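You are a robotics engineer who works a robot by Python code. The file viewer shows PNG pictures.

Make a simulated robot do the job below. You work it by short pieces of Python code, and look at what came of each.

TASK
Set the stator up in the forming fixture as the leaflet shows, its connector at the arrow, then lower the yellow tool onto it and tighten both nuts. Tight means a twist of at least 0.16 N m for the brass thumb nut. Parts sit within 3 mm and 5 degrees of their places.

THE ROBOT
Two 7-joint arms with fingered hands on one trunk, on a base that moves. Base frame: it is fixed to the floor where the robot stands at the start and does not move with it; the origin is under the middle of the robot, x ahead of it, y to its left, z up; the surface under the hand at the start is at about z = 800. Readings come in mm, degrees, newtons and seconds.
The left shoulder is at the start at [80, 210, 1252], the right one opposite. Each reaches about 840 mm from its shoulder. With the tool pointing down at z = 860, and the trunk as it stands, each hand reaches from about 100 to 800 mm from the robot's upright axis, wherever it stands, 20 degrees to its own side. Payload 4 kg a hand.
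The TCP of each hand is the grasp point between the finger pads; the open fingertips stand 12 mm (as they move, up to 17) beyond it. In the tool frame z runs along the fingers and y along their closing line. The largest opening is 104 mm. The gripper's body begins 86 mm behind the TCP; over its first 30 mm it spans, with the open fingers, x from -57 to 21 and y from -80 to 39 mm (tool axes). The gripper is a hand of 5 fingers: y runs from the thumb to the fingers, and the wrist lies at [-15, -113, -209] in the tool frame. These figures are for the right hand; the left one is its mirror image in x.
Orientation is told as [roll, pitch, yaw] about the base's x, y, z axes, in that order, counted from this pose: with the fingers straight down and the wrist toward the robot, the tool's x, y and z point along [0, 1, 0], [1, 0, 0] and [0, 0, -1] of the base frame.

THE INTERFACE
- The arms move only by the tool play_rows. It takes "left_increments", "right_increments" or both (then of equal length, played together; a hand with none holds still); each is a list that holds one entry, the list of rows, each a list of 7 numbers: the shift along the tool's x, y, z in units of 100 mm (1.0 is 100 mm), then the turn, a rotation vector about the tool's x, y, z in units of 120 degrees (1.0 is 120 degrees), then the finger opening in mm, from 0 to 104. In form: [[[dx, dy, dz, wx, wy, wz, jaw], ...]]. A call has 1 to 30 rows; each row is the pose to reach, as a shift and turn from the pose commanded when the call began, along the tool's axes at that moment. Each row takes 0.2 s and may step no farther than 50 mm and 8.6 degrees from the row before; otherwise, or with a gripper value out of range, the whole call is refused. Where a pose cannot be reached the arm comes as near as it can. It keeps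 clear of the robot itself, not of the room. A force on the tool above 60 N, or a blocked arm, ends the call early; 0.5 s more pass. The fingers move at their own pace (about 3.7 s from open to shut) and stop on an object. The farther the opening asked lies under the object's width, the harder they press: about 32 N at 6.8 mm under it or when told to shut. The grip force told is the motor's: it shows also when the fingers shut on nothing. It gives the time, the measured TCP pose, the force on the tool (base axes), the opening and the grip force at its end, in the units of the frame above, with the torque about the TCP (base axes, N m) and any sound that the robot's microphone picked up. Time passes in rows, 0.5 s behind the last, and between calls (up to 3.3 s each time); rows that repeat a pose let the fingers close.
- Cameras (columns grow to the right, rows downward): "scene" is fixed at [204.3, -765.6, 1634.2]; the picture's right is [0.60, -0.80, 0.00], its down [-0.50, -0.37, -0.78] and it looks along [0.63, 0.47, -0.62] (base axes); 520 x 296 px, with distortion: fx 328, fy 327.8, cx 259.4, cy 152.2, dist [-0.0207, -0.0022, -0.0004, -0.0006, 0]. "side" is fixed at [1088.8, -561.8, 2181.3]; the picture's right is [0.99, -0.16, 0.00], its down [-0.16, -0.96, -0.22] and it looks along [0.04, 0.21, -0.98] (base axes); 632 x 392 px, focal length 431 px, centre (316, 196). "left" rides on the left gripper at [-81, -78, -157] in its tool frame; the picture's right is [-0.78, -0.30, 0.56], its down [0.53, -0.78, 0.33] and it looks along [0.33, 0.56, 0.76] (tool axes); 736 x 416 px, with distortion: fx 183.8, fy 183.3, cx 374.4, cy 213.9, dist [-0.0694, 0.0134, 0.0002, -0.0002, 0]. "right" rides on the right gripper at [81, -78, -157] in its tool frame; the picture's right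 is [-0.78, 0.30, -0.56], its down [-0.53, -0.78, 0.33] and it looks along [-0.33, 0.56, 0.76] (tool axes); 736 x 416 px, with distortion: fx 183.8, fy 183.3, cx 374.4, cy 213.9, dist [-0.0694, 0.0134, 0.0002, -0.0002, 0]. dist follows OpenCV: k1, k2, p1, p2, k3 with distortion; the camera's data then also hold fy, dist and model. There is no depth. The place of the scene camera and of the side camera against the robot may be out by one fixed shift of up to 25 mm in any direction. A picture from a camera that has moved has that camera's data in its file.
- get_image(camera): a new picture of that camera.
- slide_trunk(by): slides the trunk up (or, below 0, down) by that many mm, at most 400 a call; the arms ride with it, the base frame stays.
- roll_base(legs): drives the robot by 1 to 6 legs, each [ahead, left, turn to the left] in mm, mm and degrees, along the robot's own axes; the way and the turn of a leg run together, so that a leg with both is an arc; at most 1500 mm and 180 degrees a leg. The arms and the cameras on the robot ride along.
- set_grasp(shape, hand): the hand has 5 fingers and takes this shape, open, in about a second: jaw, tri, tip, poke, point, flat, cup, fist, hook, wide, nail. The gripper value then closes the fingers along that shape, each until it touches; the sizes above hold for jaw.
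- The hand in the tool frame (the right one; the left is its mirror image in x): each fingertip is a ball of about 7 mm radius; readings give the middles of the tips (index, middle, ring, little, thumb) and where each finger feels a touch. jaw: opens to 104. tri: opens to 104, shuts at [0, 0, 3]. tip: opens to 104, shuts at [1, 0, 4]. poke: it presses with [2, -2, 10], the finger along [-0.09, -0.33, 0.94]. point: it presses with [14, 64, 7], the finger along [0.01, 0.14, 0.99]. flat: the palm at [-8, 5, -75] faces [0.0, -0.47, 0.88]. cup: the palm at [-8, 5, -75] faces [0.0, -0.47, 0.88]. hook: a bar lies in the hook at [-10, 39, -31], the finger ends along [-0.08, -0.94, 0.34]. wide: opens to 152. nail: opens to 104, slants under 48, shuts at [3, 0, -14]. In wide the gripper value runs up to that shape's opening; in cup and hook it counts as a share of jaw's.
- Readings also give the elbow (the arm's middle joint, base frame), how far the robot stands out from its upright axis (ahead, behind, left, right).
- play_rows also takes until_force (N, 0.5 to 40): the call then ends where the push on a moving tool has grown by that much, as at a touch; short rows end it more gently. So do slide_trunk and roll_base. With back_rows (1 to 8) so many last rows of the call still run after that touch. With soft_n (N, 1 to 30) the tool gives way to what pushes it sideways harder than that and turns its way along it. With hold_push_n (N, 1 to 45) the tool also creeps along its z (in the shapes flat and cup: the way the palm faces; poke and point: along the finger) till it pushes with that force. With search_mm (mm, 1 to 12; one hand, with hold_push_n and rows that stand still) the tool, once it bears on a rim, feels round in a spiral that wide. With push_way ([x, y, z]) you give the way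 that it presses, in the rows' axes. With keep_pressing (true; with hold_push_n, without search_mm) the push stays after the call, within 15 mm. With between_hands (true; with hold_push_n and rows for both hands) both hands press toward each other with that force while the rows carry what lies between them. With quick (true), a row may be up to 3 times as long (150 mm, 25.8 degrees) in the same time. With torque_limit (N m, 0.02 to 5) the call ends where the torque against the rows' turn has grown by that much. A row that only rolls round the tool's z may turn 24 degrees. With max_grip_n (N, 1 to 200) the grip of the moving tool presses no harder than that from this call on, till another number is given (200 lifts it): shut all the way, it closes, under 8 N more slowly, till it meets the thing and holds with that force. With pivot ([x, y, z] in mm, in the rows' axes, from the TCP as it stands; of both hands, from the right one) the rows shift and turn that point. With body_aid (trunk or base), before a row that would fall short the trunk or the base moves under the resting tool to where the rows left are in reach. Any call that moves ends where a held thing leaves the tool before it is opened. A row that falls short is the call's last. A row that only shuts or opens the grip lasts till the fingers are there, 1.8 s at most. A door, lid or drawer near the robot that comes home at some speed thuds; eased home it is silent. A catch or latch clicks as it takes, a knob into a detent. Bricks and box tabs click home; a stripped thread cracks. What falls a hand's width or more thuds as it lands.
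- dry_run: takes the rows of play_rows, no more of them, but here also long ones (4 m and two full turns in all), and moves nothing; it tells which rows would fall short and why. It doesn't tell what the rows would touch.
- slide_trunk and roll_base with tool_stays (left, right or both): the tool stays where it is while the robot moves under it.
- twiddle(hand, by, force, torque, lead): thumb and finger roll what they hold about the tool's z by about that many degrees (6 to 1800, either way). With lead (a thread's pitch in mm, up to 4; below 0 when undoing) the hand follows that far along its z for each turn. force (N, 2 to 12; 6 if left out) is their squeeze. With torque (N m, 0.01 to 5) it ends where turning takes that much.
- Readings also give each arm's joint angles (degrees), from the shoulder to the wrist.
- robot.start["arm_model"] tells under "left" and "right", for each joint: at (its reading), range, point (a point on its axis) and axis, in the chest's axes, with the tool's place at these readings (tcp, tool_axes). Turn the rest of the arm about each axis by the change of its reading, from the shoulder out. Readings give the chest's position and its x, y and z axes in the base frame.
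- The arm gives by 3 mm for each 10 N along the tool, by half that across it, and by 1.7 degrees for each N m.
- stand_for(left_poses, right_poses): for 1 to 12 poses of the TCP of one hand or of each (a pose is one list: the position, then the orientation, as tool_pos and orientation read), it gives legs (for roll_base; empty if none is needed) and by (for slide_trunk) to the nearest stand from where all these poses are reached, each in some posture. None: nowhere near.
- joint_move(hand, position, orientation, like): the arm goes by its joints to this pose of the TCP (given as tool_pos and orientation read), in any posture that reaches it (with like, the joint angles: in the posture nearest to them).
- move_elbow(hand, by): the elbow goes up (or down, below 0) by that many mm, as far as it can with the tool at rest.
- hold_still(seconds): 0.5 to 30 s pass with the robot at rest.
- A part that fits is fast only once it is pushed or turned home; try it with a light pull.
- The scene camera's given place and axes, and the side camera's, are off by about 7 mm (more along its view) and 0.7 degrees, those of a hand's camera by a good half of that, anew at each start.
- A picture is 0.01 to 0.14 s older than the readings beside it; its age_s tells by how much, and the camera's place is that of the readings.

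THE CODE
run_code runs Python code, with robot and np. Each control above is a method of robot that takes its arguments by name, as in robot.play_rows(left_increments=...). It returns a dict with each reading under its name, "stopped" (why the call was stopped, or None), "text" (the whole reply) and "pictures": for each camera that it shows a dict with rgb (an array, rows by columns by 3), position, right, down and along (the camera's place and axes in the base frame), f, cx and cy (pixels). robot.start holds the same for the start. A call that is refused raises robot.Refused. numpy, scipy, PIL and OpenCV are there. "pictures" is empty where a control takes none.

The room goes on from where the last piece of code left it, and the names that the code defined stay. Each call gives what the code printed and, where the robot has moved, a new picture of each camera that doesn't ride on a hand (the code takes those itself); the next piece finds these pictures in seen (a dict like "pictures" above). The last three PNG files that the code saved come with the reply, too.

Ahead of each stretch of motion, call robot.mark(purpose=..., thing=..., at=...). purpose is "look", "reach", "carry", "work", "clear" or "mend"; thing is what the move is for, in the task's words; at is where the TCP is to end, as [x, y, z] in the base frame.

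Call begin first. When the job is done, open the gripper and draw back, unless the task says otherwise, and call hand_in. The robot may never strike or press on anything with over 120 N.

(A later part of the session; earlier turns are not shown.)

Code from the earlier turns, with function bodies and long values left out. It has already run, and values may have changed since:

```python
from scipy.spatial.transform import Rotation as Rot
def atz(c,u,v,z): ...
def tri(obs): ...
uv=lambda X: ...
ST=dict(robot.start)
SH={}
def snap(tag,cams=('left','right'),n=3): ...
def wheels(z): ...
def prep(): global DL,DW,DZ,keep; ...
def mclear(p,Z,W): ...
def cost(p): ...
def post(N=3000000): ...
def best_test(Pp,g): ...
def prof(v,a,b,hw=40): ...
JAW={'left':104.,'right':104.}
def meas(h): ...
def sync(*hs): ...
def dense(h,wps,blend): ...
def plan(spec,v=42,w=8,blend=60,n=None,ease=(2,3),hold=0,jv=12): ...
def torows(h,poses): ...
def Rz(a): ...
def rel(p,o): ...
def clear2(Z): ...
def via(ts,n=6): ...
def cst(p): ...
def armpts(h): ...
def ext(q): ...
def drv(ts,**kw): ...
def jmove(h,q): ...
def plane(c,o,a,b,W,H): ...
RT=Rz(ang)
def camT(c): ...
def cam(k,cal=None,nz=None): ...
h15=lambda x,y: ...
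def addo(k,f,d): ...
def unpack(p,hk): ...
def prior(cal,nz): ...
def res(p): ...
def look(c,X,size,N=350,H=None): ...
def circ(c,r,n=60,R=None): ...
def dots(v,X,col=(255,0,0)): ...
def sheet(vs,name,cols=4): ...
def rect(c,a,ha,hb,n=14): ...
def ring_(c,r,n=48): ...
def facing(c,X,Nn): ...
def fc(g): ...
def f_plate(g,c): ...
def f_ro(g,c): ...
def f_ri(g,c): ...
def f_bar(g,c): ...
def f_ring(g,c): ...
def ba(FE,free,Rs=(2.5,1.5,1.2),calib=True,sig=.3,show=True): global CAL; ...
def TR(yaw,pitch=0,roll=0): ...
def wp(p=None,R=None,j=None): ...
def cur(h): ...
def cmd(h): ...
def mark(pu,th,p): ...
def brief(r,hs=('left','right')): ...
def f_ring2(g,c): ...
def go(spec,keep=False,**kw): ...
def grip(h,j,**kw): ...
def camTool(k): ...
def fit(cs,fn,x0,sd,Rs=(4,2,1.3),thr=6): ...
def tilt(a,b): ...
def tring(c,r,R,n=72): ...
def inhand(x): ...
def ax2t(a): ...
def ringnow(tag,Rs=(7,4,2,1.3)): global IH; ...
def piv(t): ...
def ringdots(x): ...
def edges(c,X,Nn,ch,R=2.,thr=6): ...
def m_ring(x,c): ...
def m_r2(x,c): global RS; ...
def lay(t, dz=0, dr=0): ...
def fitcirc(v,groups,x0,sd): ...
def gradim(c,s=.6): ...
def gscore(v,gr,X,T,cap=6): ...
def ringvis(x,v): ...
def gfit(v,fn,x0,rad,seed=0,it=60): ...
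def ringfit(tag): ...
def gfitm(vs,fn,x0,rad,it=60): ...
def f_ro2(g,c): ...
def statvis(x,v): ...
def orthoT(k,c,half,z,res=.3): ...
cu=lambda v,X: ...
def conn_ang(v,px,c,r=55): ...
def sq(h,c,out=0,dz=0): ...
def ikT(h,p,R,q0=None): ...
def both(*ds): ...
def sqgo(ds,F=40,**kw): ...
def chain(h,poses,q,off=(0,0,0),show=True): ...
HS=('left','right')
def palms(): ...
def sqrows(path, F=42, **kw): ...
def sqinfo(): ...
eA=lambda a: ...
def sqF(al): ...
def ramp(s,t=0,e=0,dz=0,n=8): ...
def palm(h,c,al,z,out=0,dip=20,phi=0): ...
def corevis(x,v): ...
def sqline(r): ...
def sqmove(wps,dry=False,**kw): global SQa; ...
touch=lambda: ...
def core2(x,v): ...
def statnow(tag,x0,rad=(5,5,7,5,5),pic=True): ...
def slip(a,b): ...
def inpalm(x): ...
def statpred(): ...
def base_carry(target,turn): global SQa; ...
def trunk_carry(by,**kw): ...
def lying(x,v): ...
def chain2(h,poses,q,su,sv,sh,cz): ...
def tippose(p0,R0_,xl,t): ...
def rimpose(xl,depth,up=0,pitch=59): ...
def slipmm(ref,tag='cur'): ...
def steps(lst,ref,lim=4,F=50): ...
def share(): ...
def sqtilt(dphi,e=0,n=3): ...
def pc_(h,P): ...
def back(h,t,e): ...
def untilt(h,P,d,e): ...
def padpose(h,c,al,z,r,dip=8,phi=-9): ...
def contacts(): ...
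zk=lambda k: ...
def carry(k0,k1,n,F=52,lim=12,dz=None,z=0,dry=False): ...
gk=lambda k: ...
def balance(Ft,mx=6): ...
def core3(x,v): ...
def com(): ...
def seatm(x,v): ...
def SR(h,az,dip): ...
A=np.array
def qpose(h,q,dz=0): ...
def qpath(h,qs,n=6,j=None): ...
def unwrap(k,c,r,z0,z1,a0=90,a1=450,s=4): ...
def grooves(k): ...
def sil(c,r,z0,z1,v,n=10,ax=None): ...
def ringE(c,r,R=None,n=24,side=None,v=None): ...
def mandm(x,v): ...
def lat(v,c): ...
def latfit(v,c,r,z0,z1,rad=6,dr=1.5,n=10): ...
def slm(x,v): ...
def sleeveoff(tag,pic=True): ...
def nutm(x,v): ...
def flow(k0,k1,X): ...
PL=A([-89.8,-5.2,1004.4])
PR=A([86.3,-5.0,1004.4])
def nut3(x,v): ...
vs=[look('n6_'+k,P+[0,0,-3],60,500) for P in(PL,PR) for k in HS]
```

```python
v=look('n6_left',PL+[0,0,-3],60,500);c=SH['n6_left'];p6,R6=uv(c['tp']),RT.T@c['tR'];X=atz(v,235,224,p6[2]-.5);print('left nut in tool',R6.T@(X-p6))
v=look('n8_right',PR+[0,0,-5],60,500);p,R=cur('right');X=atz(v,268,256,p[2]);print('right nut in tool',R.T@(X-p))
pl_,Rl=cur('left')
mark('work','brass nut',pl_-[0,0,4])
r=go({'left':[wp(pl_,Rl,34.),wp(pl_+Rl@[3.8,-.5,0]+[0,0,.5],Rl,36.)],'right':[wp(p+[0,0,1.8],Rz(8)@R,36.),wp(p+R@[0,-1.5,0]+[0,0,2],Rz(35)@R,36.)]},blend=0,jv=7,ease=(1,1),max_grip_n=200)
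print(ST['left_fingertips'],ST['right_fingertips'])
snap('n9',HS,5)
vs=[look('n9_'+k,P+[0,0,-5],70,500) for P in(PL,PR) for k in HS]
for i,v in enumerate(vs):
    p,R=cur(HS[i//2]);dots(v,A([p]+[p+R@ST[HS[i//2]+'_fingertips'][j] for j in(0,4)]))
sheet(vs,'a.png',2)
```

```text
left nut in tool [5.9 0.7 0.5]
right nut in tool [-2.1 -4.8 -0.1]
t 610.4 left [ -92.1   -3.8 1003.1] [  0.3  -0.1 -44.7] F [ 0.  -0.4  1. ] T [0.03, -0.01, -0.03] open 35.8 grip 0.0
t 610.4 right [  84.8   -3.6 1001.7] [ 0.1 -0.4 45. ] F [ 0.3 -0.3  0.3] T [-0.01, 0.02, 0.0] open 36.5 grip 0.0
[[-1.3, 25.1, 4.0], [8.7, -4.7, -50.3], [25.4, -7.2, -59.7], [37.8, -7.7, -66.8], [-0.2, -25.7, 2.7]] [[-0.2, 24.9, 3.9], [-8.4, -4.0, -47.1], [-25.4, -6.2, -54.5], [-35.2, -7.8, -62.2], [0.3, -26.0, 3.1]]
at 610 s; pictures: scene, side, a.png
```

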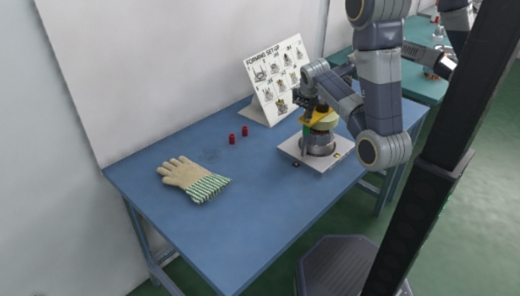

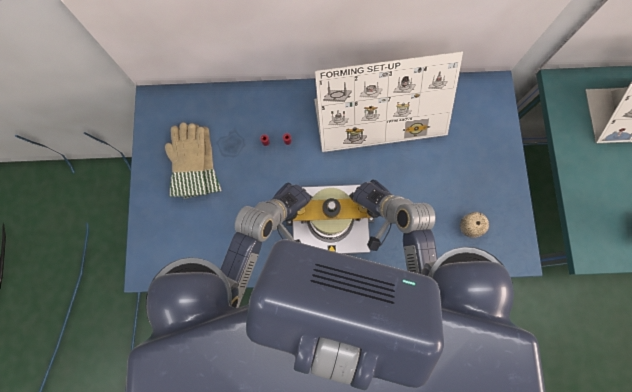

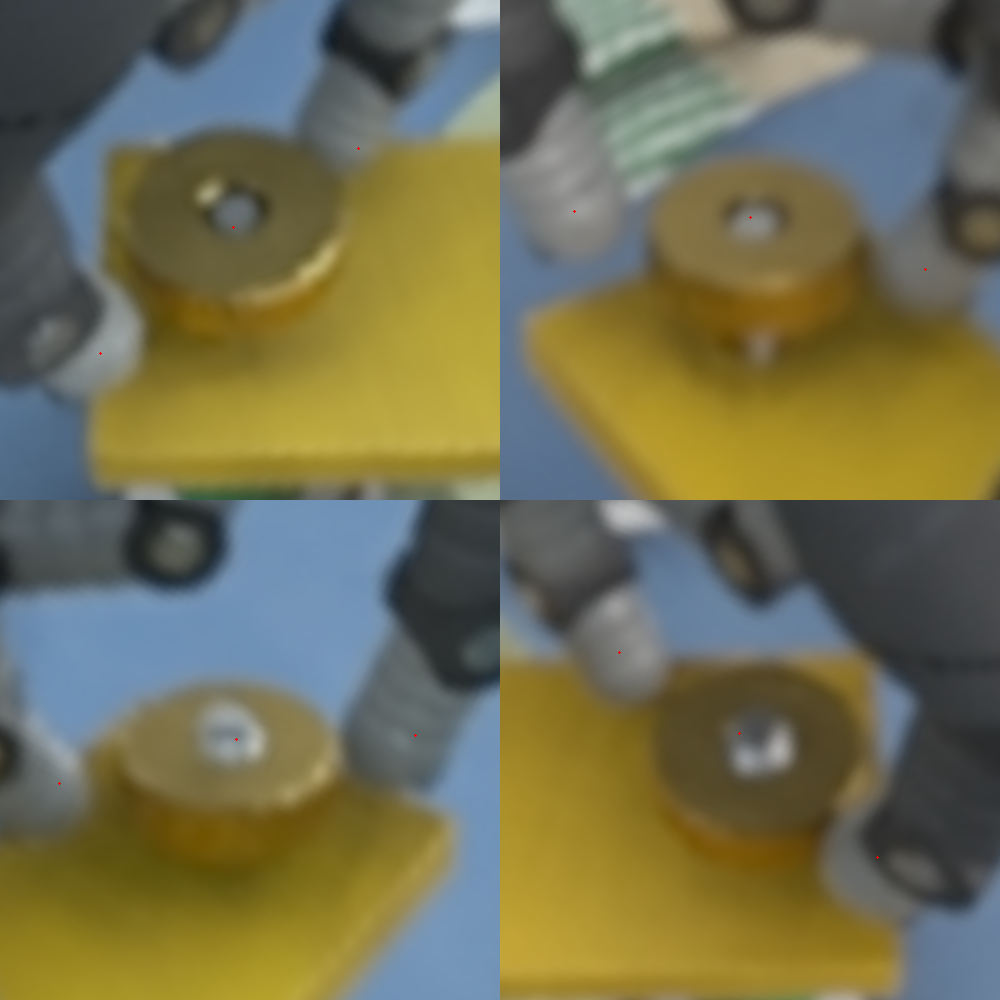

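```python
r=brief(robot.twiddle(hand='left',by=1400.,force=6.,torque=.1,lead=1.0),('left',));sync();print(ST['left_fingertips'])
snap('na',HS,5)
sheet([look(t+'_'+k,PL+[0,0,-5],60,500) for t in('n9','na') for k in HS],'a.png',2)
```

```text
t 672.3 left [ -91.    -4.6 1002. ] [  0.3   0.  -44.7] F [ 0.2  0.  -0.2] T [-0.01, -0.02, 0.02] open 31.0 grip 0.0
  > left_mean force: [0.72, 0.48, 0.11]
  > right_mean force: [0.08, -0.07, 0.13]
  > fingers rolled: 1163.0
  > strokes: 30
[[-4.6, 23.8, 4.2], [8.4, -2.8, -48.0], [24.7, -5.5, -55.9], [37.1, -7.2, -62.1], [6.1, -22.8, 2.7]]
at 672 s; pictures: scene, side, a.png
```

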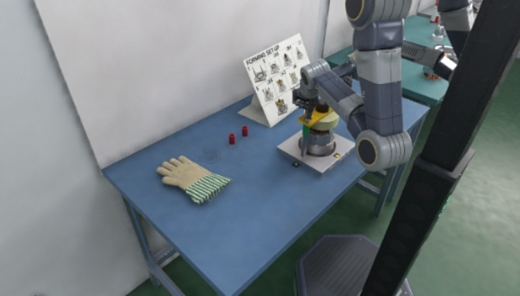

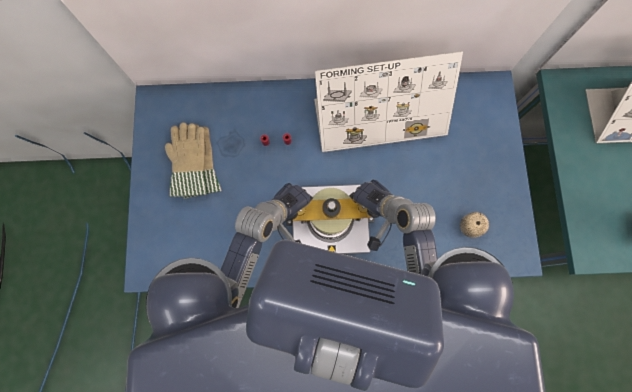

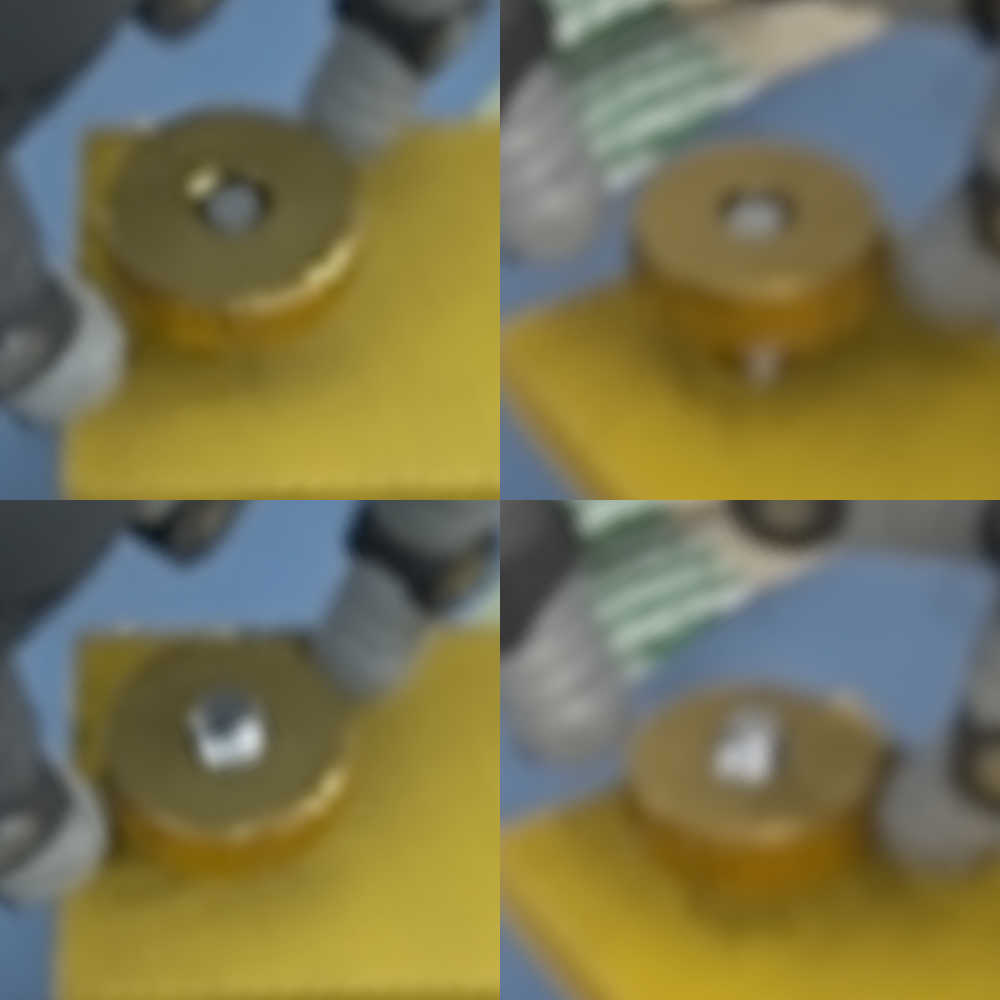

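```python
vs=[look('na_'+k,P+[0,0,-12],100,650) for P in(PL,PR) for k in HS]
sheet(vs,'a.png',2)
```

```text
at 672 s; pictures: a.png
```

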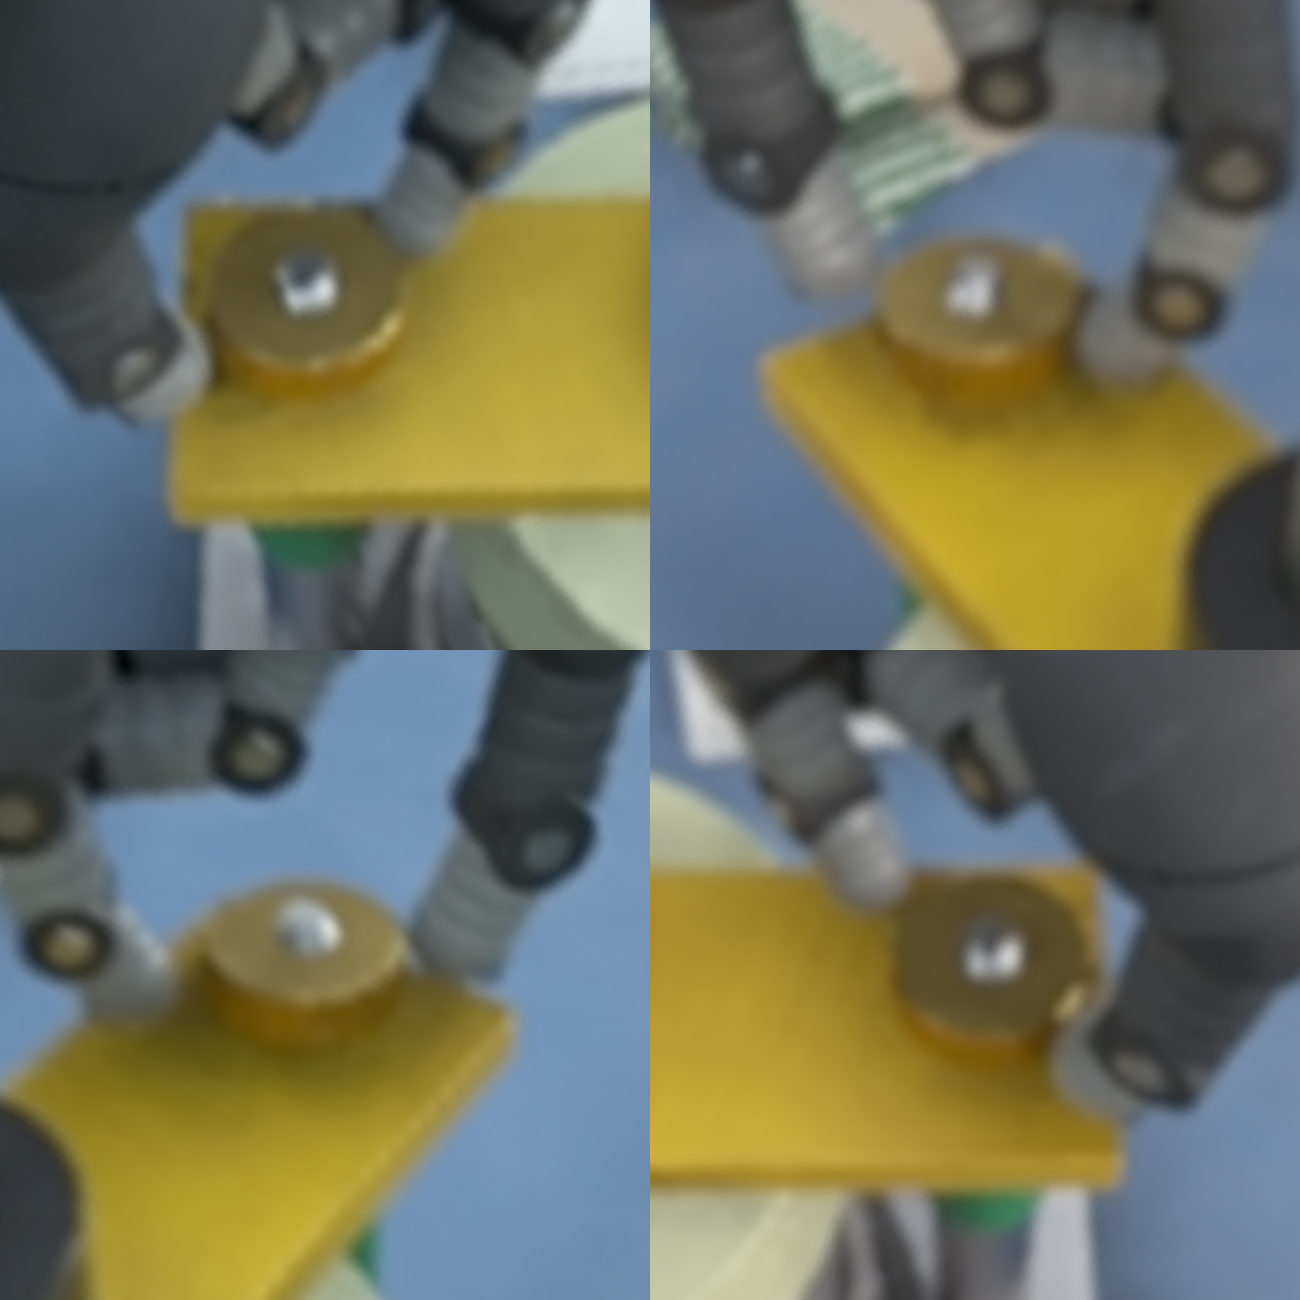

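```python
for nm,o in(('nutL',[(vs[0],308,289),(vs[1],327,294)]),('barL',[(vs[0],170,497),(vs[1],112,359)]),('tipL',[(vs[0],305,270),(vs[1],327,268)]),('nutR',[(vs[2],306,289),(vs[3],342,304)]),('barR',[(vs[2],513,364),(vs[3],470,506)]),('tipR',[(vs[2],305,266),(vs[3],341,286)])):
    X,e=tri(o);print(nm,X,np.round(e,1))
print(cur('left')[0],cur('right')[0])
```

```text
nutL [-92.3  -2.5 996.6] [0.9 0.9]
barL [-113.5  -29.7  981. ] [1.2 1.2]
tipL [ -92.7   -2.3 1001.2] [0.9 0.9]
nutR [ 88.9  -1.  994.8] [1.4 1.4]
barR [108.1 -28.1 979. ] [1.2 1.2]
tipR [ 88.7  -0.9 999.3] [1.4 1.4]
[ -91.    -4.6 1002. ] [  85.1   -3.7 1001.6]
at 672 s; pictures: none, as the robot has not moved
```

```python
spec={}
for h,v,px in(('left',vs[0],(308,289)),('right',vs[3],(342,304))):
    p,R=cur(h);X=atz(v,*px,999.5);print(h,R.T@(X-p));d=(X-p)*.7;d[2]=999.7-p[2];spec[h]=[wp(p+d,R,35.)]
r=go(spec,n=2,ease=(0,0))
r=brief(robot.twiddle(hand='left',by=800.,force=7.,torque=.12,lead=.3),('left',));sync();print(ST['left_fingertips'])
snap('nb',HS,5)
sheet([look(t+'_'+k,PL+[0,0,-10],80,500) for t in('na','nb') for k in HS],'a.png',2)
```

```text
left [ 1.7 -0.2  2.5]
right [-1.  -4.3  2.1]
t 673.1 left [-92.8  -2.2 999.5] [  0.3  -0.1 -44.7] F [ 0.2 -0.5 -1.1] T [0.0, 0.0, 0.0] open 33.3 grip 0.0
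t 673.1 right [ 86.8  -5.2 998.4] [ 0.1 -0.4 44.6] F [-0.9  0.7 -0.3] T [-0.01, 0.01, -0.02] open 35.2 grip 0.1
t 726.6 left [-95.8  30.7 993. ] [  2.5  -0.6 -64.9] F [ 0.   0.  -0.5] T [0.01, 0.0, 0.02] open 37.7 grip 0.1
  > left_mean force: [0.07, 0.21, 0.49]
  > right_mean force: [-0.04, -0.02, -0.13]
  > fingers rolled: 326.0
  > strokes: 8
  > stopped: the twist at the wrist rose to the torque asked for
[[-0.9, 25.7, 4.5], [8.4, -3.7, -46.9], [25.3, -6.8, -54.7], [37.3, -8.2, -61.7], [-0.4, -27.3, 3.4]]
at 727 s; pictures: scene, side, a.png
```

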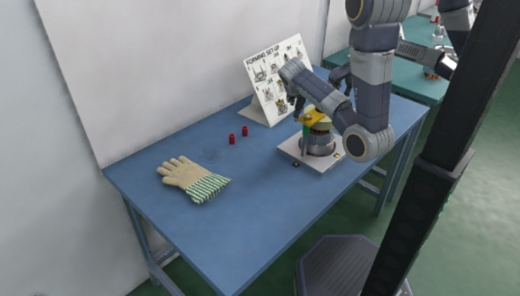

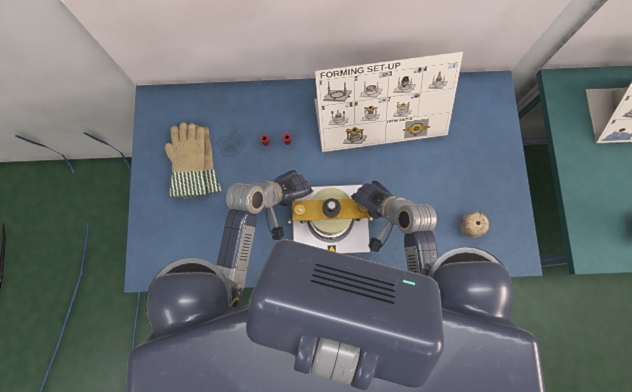

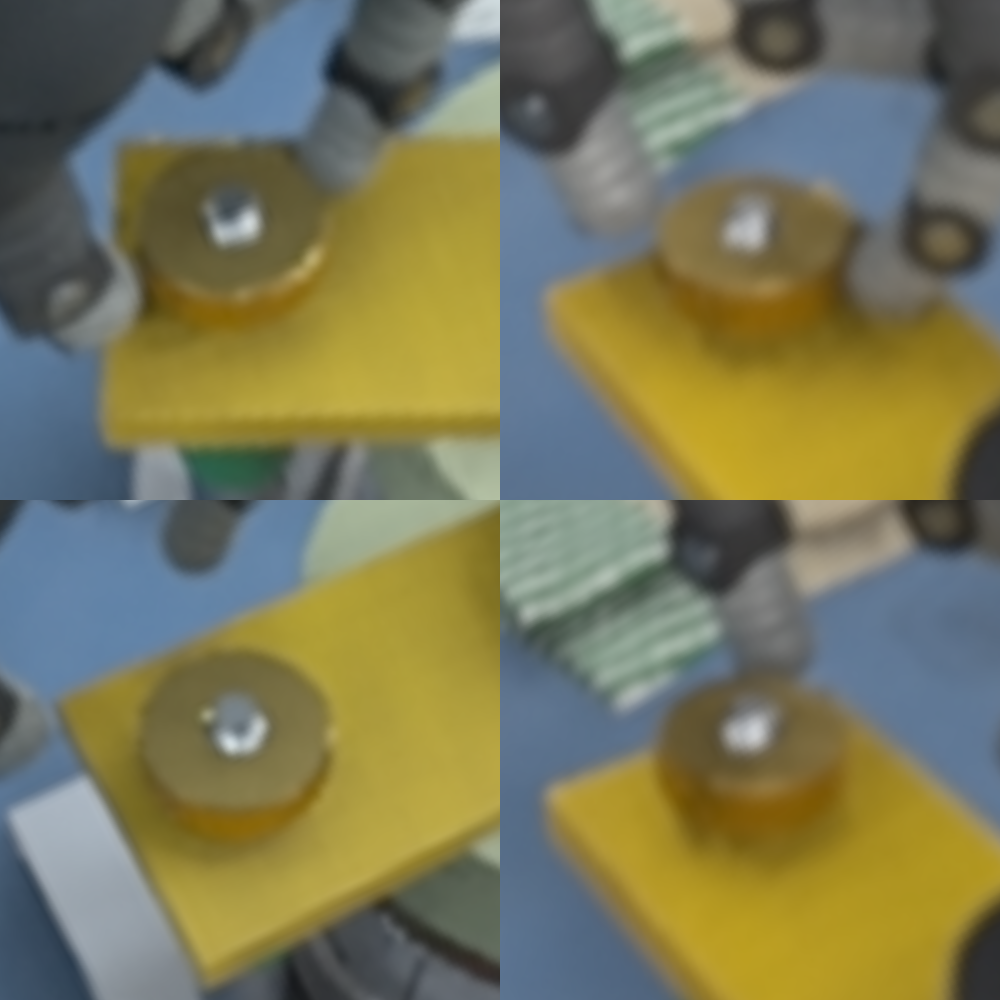

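```python
NL=A([-91.5,-3.6,999.8]);NR=A([86.8,-4.8,999.8])
mark('mend','brass nut',NL)
p,R=cur('left')
r=go({'left':[wp(p+[0,2,28],R,40.),wp(NL+[0,0,24],TR(-35),46.)],'right':[wp(NR+[0,0,14],TR(48),40.),wp(NR+[0,0,24],TR(65),46.)]},v=16,blend=8,ease=(1,1))
for h in HS:r=brief(robot.set_grasp(shape='tri',hand=h),(h,));JAW[h]=104.
r=go({'left':[wp(NL+[0,0,10],TR(-35),42.)],'right':[wp(NR+[0,0,10],TR(65),42.)]},jv=12,ease=(0,1));print(ST['left_fingertips'],ST['right_fingertips'])
snap('nc',HS,5)
vs=[look('nc_'+k,P+[0,0,-5],100,550) for P in(PL,PR) for k in HS]
for i,v in enumerate(vs):
    p,R=cur(HS[i//2]);dots(v,A([p,p-[0,0,10]]+[p+R@ST[HS[i//2]+'_fingertips'][j] for j in(0,1,4)]))
sheet(vs,'a.png',2)
```

```text
t 728.6 left [ -93.3   -4.5 1024.9] [ -0.2  -0.1 -35. ] F [ 0.3 -0.7 -0.3] T [-0.02, -0.01, -0.01] open 44.5 grip 0.0
t 728.6 right [  87.1   -4.8 1023.9] [ 0.1  0.  65.2] F [-0.6  0.4  0.3] T [0.0, 0.0, 0.01] open 44.5 grip 0.1
t 729.5 left [ -93.2   -4.3 1024.8] [ -0.2  -0.1 -35. ] F [0.8 0.6 0.5] T [-0.05, -0.02, -0.02] open 96.5 grip 0.1
t 730.8 right [  87.4   -4.4 1023.6] [ 0.1  0.  65.1] F [-0.3 -0.4 -1.1] T [-0.0, 0.02, 0.01] open 101.8 grip 0.0
t 732.8 left [ -90.    -2.7 1009.1] [  0.4  -0.1 -34.8] F [-0.1 -1.2  0.8] T [-0.02, -0.02, 0.01] open 44.6 grip 9.1
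t 732.8 right [  85.3   -4.4 1009.9] [ 0.1  0.  65.1] F [-0.4 -0.   1.2] T [-0.0, 0.01, -0.02] open 45.8 grip 15.9
[[-8.7, 28.3, 4.3], [9.2, 28.6, 4.2], [25.3, -6.8, -54.7], [36.2, -8.2, -60.8], [0.5, -30.5, 2.7]] [[7.8, 28.8, 4.5], [-8.4, 28.9, 4.5], [-25.4, -6.2, -54.5], [-35.2, -7.8, -62.2], [0.3, -30.6, 3.2]]
at 733 s; pictures: scene, side, a.png
```

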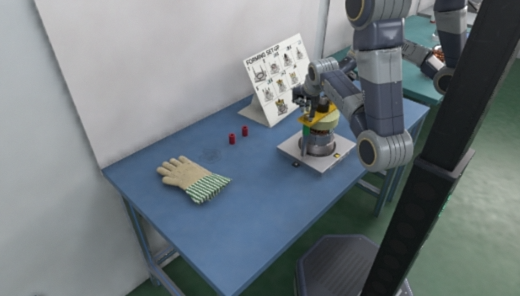

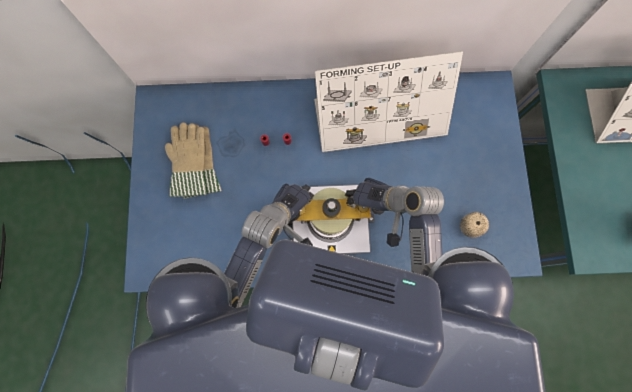

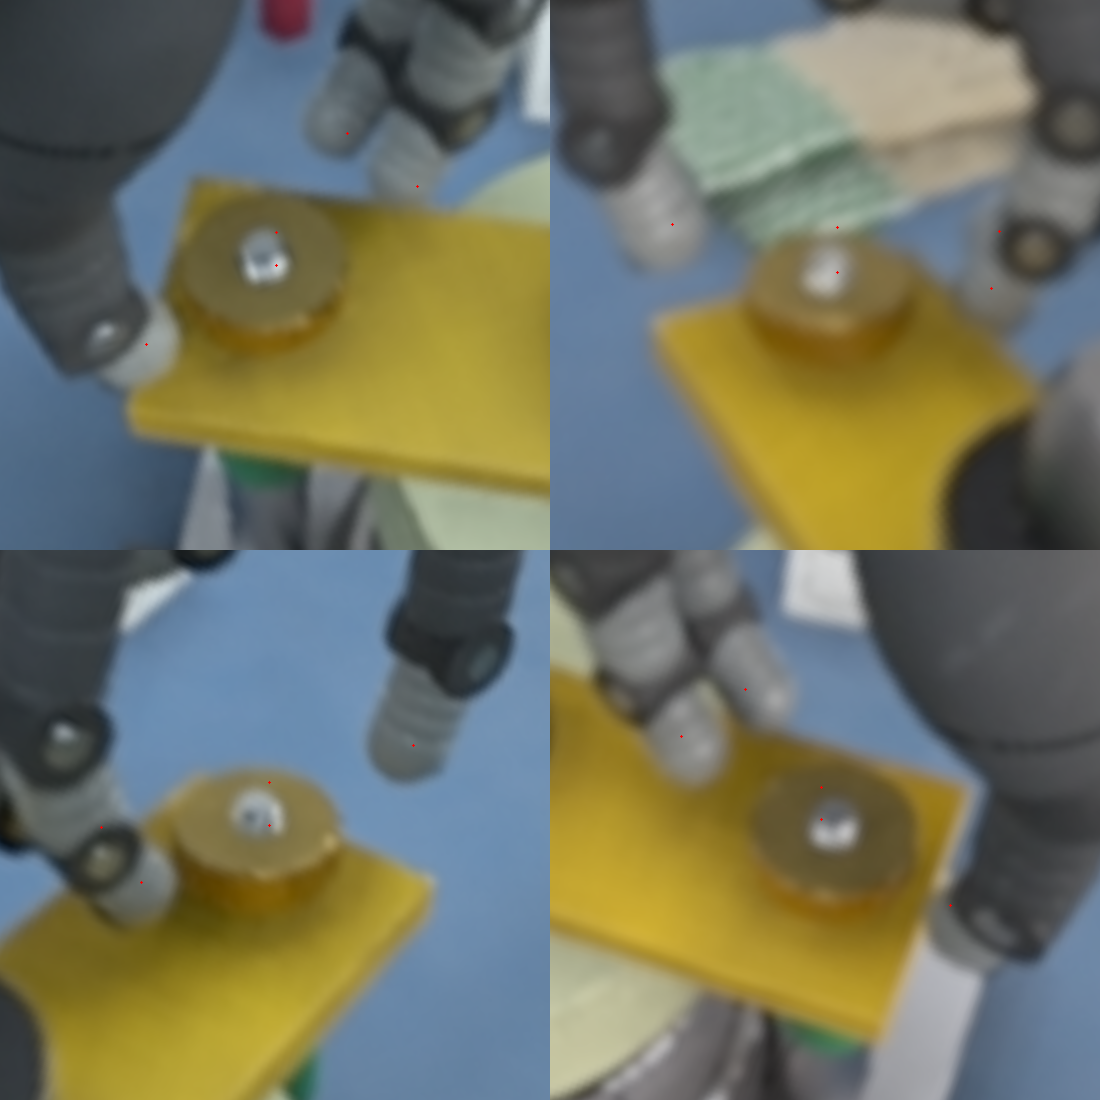

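```python
mark('work','brass nuts',NL)
r=go({'left':[wp(cur('left')[0]+[-.5,0,-9.6],TR(-35),38.)],'right':[wp(cur('right')[0]+[.7,.3,-10.2],TR(65),38.)]},v=5,ease=(0,1),until_force=3)
r=go({h:[wp(None,None,12.)] for h in HS},jv=1000,ease=(0,0),hold=4,max_grip_n=28);print(ST['left_fingertips'],ST['right_fingertips'])
snap('nd',HS,5)
sheet([look('nd_'+k,P+[0,0,-10],90,450) for P in(PL,PR) for k in HS],'a.png',2)
```

```text
t 733.9 left [ -92.5   -3.7 1000.3] [ -0.1   0.  -35. ] F [-0.4 -0.   0.4] T [0.01, -0.03, 0.01] open 37.0 grip 0.1
t 733.9 right [ 87.   -6.8 998.5] [ 0.1  0.  65.1] F [ 0.5  0.2 -0.1] T [0.02, 0.0, -0.01] open 39.6 grip 0.1
t 735.6 left [-92.7  -4.6 998.6] [ -0.1   0.  -35. ] F [-0.9 -1.2  0.5] T [-0.02, 0.03, -0.01] open 21.4 grip 27.5
t 735.6 right [ 86.4  -7.2 999.8] [ 0.1  0.  65.2] F [ 0.2 -2.3  0.3] T [0.02, -0.01, 0.03] open 20.7 grip 28.1
  > left_mean force: [-1.16, -1.39, 0.12]
  > left_touch: [[-6.8, 15.1, 3.5], [6.2, 13.3, 3.0], -, -, [0.5, -12.7, 1.4]]
  > right_mean force: [0.16, -1.22, 0.05]
  > right_touch: [[5.9, 13.2, 2.9], [-8.9, 14.6, 3.5], -, -, [-0.3, -13.6, 1.9]]
[[-9.1, 19.0, 4.3], [8.6, 15.8, 1.9], [24.2, -6.3, -64.0], [35.6, -7.1, -69.0], [0.1, -18.1, 2.1]] [[7.4, 15.9, 2.9], [-9.7, 18.4, 4.0], [-25.2, -5.7, -64.2], [-36.2, -6.0, -69.6], [0.7, -17.2, 2.0]]
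at 736 s; pictures: scene, side, a.png
```

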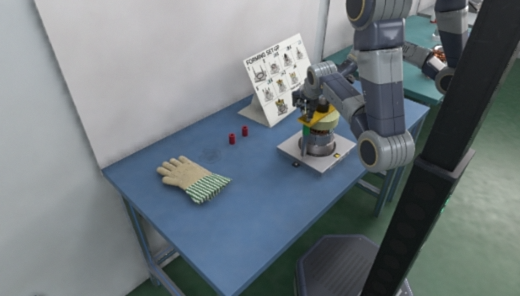

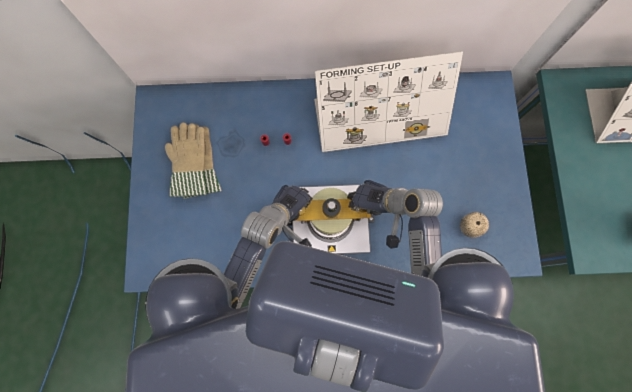

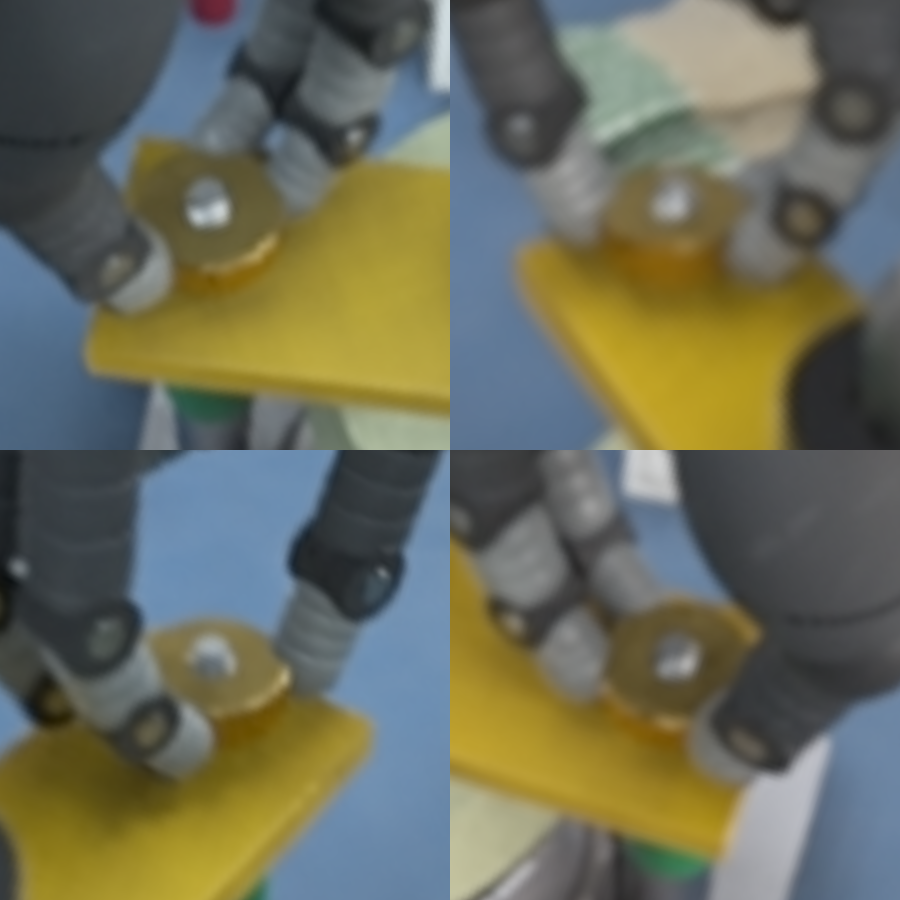

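```python
def twist(h,deg,lim,w=2.):
    p,R=cur(h);r=go({h:[wp(p,Rz(-deg)@R,12.)]},w=w,ease=(0,0),torque_limit=lim);print('   turned',round(np.degrees(Rot.from_matrix(cur(h)[1]@R.T).as_rotvec()[2]),1),ST[h+'_fingertips']);return r
r=twist('right',40,.26)
r=twist('left',40,.26)
```

```text
ENDED EARLY/OFF []
t 739.5 right [ 84.6  -9.6 999.4] [ 0.4 -0.2 48.7] F [-1.8 -4.1  0.6] T [0.02, 0.0, 0.24] open 19.6 grip 28.1
  > left_touch: [[-8.4, 15.3, 4.0], [6.6, 12.8, 3.5], -, -, [0.8, -13.3, 2.0]]
  > right_touch: [[4.9, 11.9, 2.7], [-7.1, 15.6, 3.8], -, -, [-0.9, -13.3, 1.8]]
  > stopped in row 10 (right hand): the torque grew by the amount asked; the commanded pose is now the measured one
   turned -16.5 [[8.9, 14.1, 2.6], [-8.0, 19.7, 4.6], [-25.2, -3.6, -65.7], [-36.7, -6.3, -71.4], [-1.2, -16.4, 2.5]]
t 745.7 left [ -90.2    3.4 1004.8] [  0.4  -1.  -74.8] F [ 7.8 11.7  7.5] T [0.1, -0.02, 0.05] open 9.8 grip 0.1
  > left_touch: [[-9.8, 13.1, 4.9], -, -, -, [6.0, 0.1, 4.9]]
  > right_touch: [-, [-8.2, 10.0, 5.0], -, -, [6.3, -1.1, 0.0]]
   turned -39.8 [[-10.1, 17.9, 5.5], [7.9, 12.8, 4.3], [25.1, -7.3, -58.2], [36.2, -8.3, -63.3], [7.9, 0.9, -2.3]]
at 746 s; pictures: scene, side
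```

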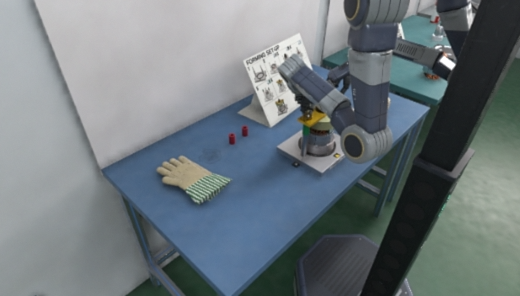

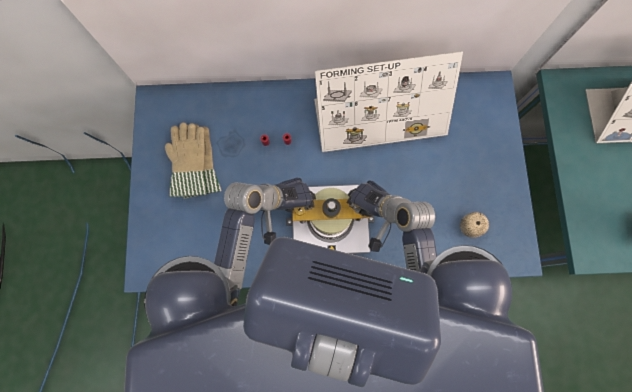

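```python
brief(ST);print(ST['right_fingertips'])
snap('ne',HS,5)
sheet([look('ne_'+k,P+[0,0,-10],100,500) for P in(PL,PR) for k in HS],'a.png',2)
```

```text
t 745.7 left [ -90.2    3.4 1004.8] [  0.4  -1.  -74.8] F [ 7.8 11.7  7.5] T [0.1, -0.02, 0.05] open 9.8 grip 0.1
t 745.7 right [  76.4   -7.7 1001.4] [ 0.8 -0.6 48.4] F [-15.2  -0.1   3.2] T [0.0, 0.07, -0.06] open 11.6 grip 0.8
  > left_touch: [[-9.8, 13.1, 4.9], -, -, -, [6.0, 0.1, 4.9]]
  > right_touch: [-, [-8.2, 10.0, 5.0], -, -, [6.3, -1.1, 0.0]]
[[8.0, 13.7, 3.5], [-8.0, 14.8, 4.7], [-25.7, -7.0, -56.8], [-35.4, -8.5, -63.0], [10.9, 3.4, -2.5]]
at 746 s; pictures: a.png
```

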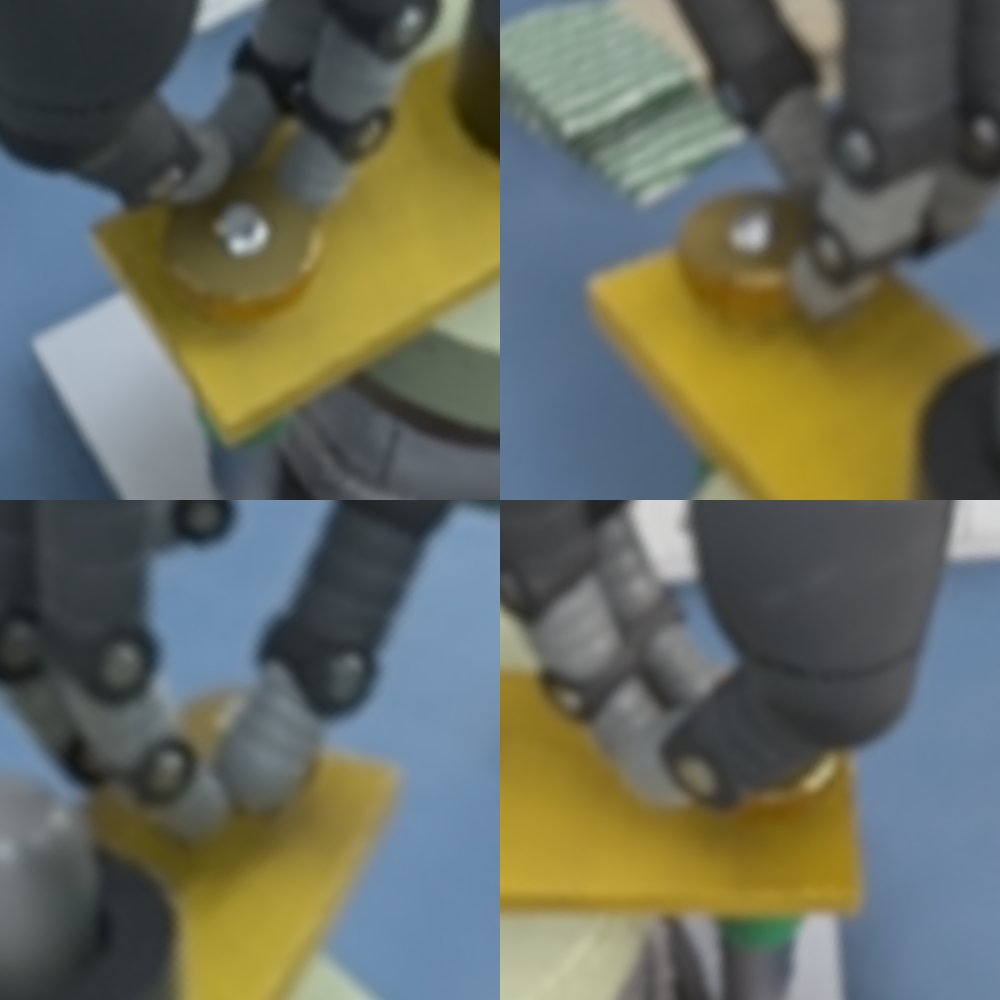

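```python
mark('mend','brass nuts',NL)
print(cmd('left')[0],cmd('right')[0])
spec={}
for h,N,y in(('left',NL,-40),('right',NR,60)):
    p,R=cur(h);F=RT.T@ST[h+'_ft_force'];p=p+2*F/np.linalg.norm(F)
    spec[h]=[wp(p,R,12.),wp(np.r_[p[:2],1022],R,18.),wp(N+[0,0,22],TR(y),42.),wp(N+[0,0,10],TR(y),42.)]
r=go(spec,keep=True,v=9,blend=4,jv=6,ease=(0,1));print(ST['left_fingertips'],ST['right_fingertips'])
snap('nf',HS,5)
vs=[look('nf_'+k,P+[0,0,-5],100,550) for P in(PL,PR) for k in HS]
for i,v in enumerate(vs):
    p,R=cur(HS[i//2]);dots(v,A([p,p-[0,0,10]]+[p+R@ST[HS[i//2]+'_fingertips'][j] for j in(0,1,4)]))
sheet(vs,'a.png',2)
```

```text
[-92.8  -4.7 998.7] [ 84.6  -9.6 999.4]
t 748.1 left [ -91.    -2.3 1010.8] [ -0.1   0.2 -39.8] F [0.4 0.2 0.4] T [0.02, 0.03, -0.03] open 41.4 grip 0.0
t 748.1 right [  87.9   -3.3 1009.7] [ 0.1  0.  59.5] F [ 0.2  0.  -0.7] T [-0.01, 0.03, 0.01] open 40.3 grip 0.1
[[-8.9, 27.9, 3.0], [7.9, 27.6, 4.1], [24.9, -7.3, -54.4], [37.4, -6.6, -61.6], [-0.7, -29.5, 2.3]] [[9.4, 27.8, 3.5], [-7.8, 28.0, 3.5], [-24.6, -7.7, -55.9], [-36.5, -7.9, -62.0], [-0.3, -29.0, 3.0]]
at 748 s; pictures: scene, side, a.png
```

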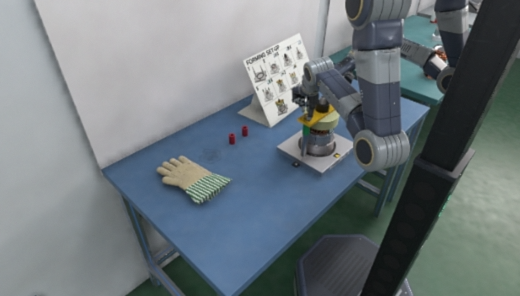

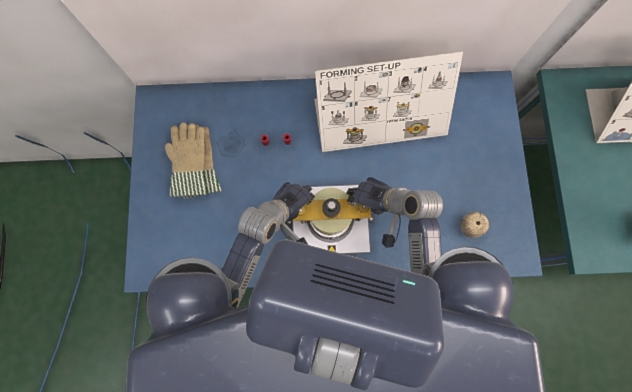

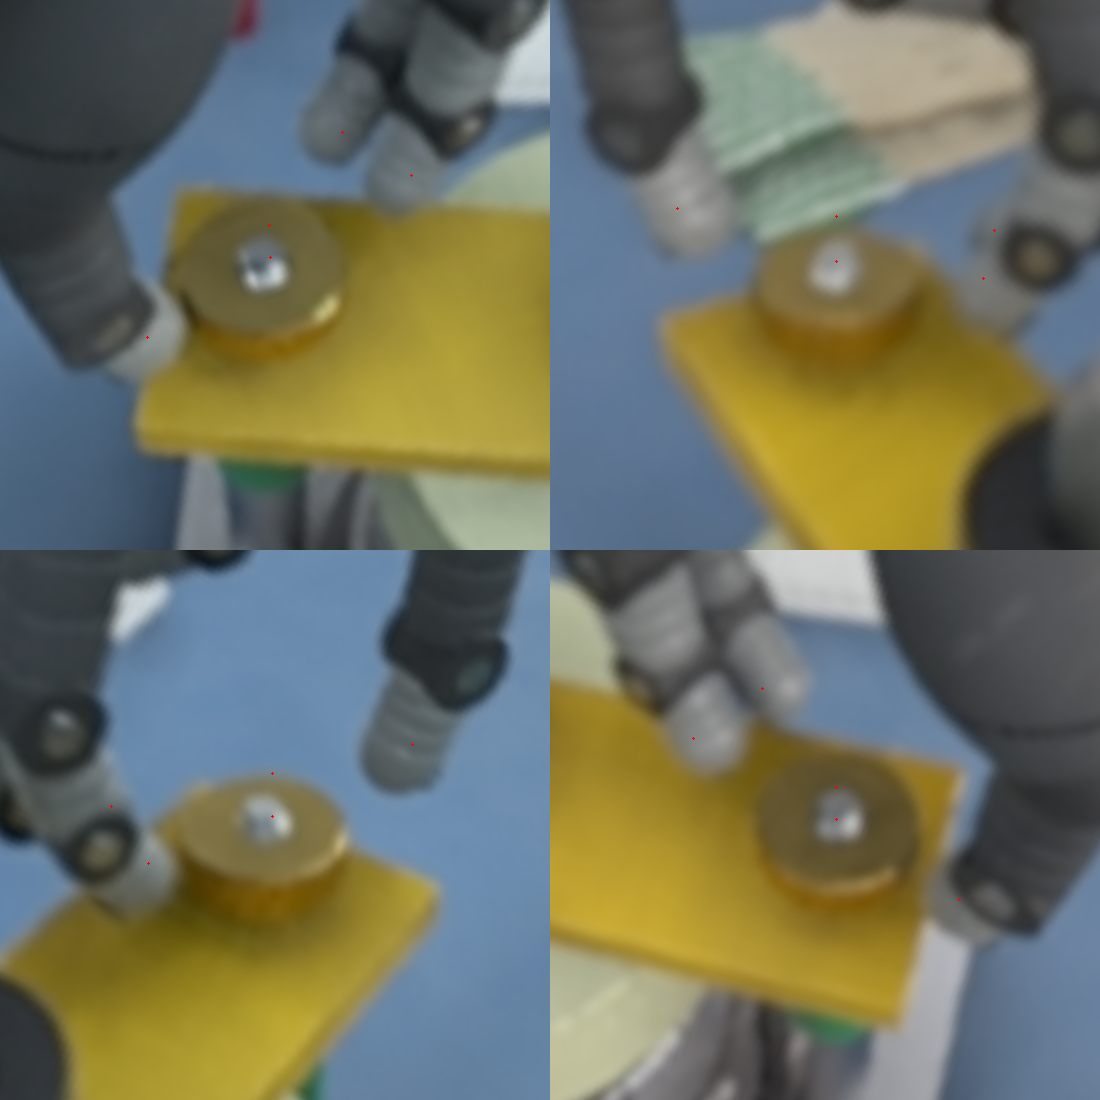

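```python
def nutintool(tag,h,P,zt=999.5):
    v=look(tag+'_'+h,P+[0,0,-5],60,400);c=SH[tag+'_'+h];p,R=uv(c['tp']),RT.T@c['tR']
    x=gfitm([v],lambda x,v:np.vstack([ringE([x[0],x[1],zt],14.9,n=36),ringE([x[0],x[1],zt-9.5],14.9,n=36,side=1,v=v)]),P[:2],A([5,5]));return R.T@(np.r_[x,zt]-p)
old={};now={}
for h,P,a,b in(('left',PL,(208,210),(263,270)),('right',PR,(228,210),(288,277))):
    c=SH['nd_'+h];p,R=uv(c['tp']),RT.T@c['tR'];old[h]=R.T@(atz(look('nd_'+h,P+[0,0,-10],90,450),*a,999.5)-p)
    p,R=cur(h);now[h]=R.T@(atz(vs[0 if h=='left' else 3],*b,999.5)-p);print(h,old[h],now[h],nutintool('nd',h,P),nutintool('nf',h,P))
spec={}
for h in HS:
    p,R=cur(h);d=now[h]-old[h]-[3,0,0];d[2]=0;t=p+R@d;t[2]=999.2;print(h,t);spec[h]=[wp(t,R,38.)]
mark('work','brass nuts',NL)
r=go(spec,v=5,ease=(0,1),until_force=3)
r=go({'left':[wp(None,None,12.)]},jv=1000,ease=(0,0),hold=3,max_grip_n=30);print(ST['left_fingertips'])
r=twist('left',22,.23,2.5)
r=go({'left':[wp(None,None,38.)]},jv=1000,ease=(0,0))
```

```text
gfit [-92.8, -5.2] -0.237
gfit [-93.2, -2.5] -0.273
left [-0.3 -1.2 -0.9] [-0.5 -2.2 11.3] [-0.3 -0.6 -0.9] [ 1.6 -1.4 11.3]
gfit [87.3, -5.5] -0.196
gfit [87.1, -2.0] -0.22
right [-2.4  0.6  0.3] [ 0.9 -1.5 10.2] [-2.  -0.   0.3] [-0.8  1.3 10.2]
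left [-89.2  -5.2 999.2]
right [ 89.6  -4.6 999.2]
t 749.4 left [-89.1  -5.8 999.7] [ -0.1   0.2 -39.8] F [0.2 0.1 1. ] T [-0.02, 0.05, -0.02] open 36.5 grip 0.0
t 749.4 right [ 90.   -5.2 999. ] [ 0.1  0.  59.5] F [0.1 1.7 0.3] T [0.01, -0.04, 0.02] open 38.6 grip 0.1
t 751.6 left [-89.2  -6.2 999.2] [ -0.1   0.2 -39.8] F [ 0.4 -2.2  0.2] T [0.05, 0.01, -0.01] open 19.1 grip 29.9
  > left_mean force: [0.05, -0.76, 0.21]
  > left_touch: [[-6.9, 13.5, 4.3], [7.8, 13.8, 2.7], -, -, [0.2, -14.2, 2.7]]
  > right_mean force: [0.09, -0.1, 0.17]
[[-8.7, 15.9, 3.8], [10.3, 17.8, 2.4], [24.8, -5.4, -64.0], [37.7, -5.7, -71.0], [0.6, -18.2, 3.4]]
ENDED EARLY/OFF []
t 754.4 left [-89.1  -4.  999.3] [ -0.1   0.2 -55.5] F [-1.5 -2.3 -0.4] T [-0.03, 0.03, 0.24] open 18.1 grip 27.9
  > left_touch: [[-8.1, 12.6, 4.0], [6.0, 12.7, 3.0], -, -, [-3.6, -15.0, 3.0]]
  > stopped in row 8 (left hand): the torque grew by the amount asked; the commanded pose is now the measured one
   turned -15.7 [[-8.7, 15.9, 3.8], [8.8, 16.0, 2.8], [25.1, -4.1, -65.5], [37.7, -5.2, -71.4], [-4.3, -19.3, 3.1]]
t 756.5 left [-89.2  -5.6 997.9] [ -0.1   0.1 -56. ] F [-0.5  0.4  0.3] T [-0.03, -0.01, 0.05] open 38.3 grip 0.0
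  > left_mean force: [-0.36, -0.42, 0.0]
  > right_mean force: [-0.11, 0.04, -0.05]
at 756 s; pictures: scene, side
```

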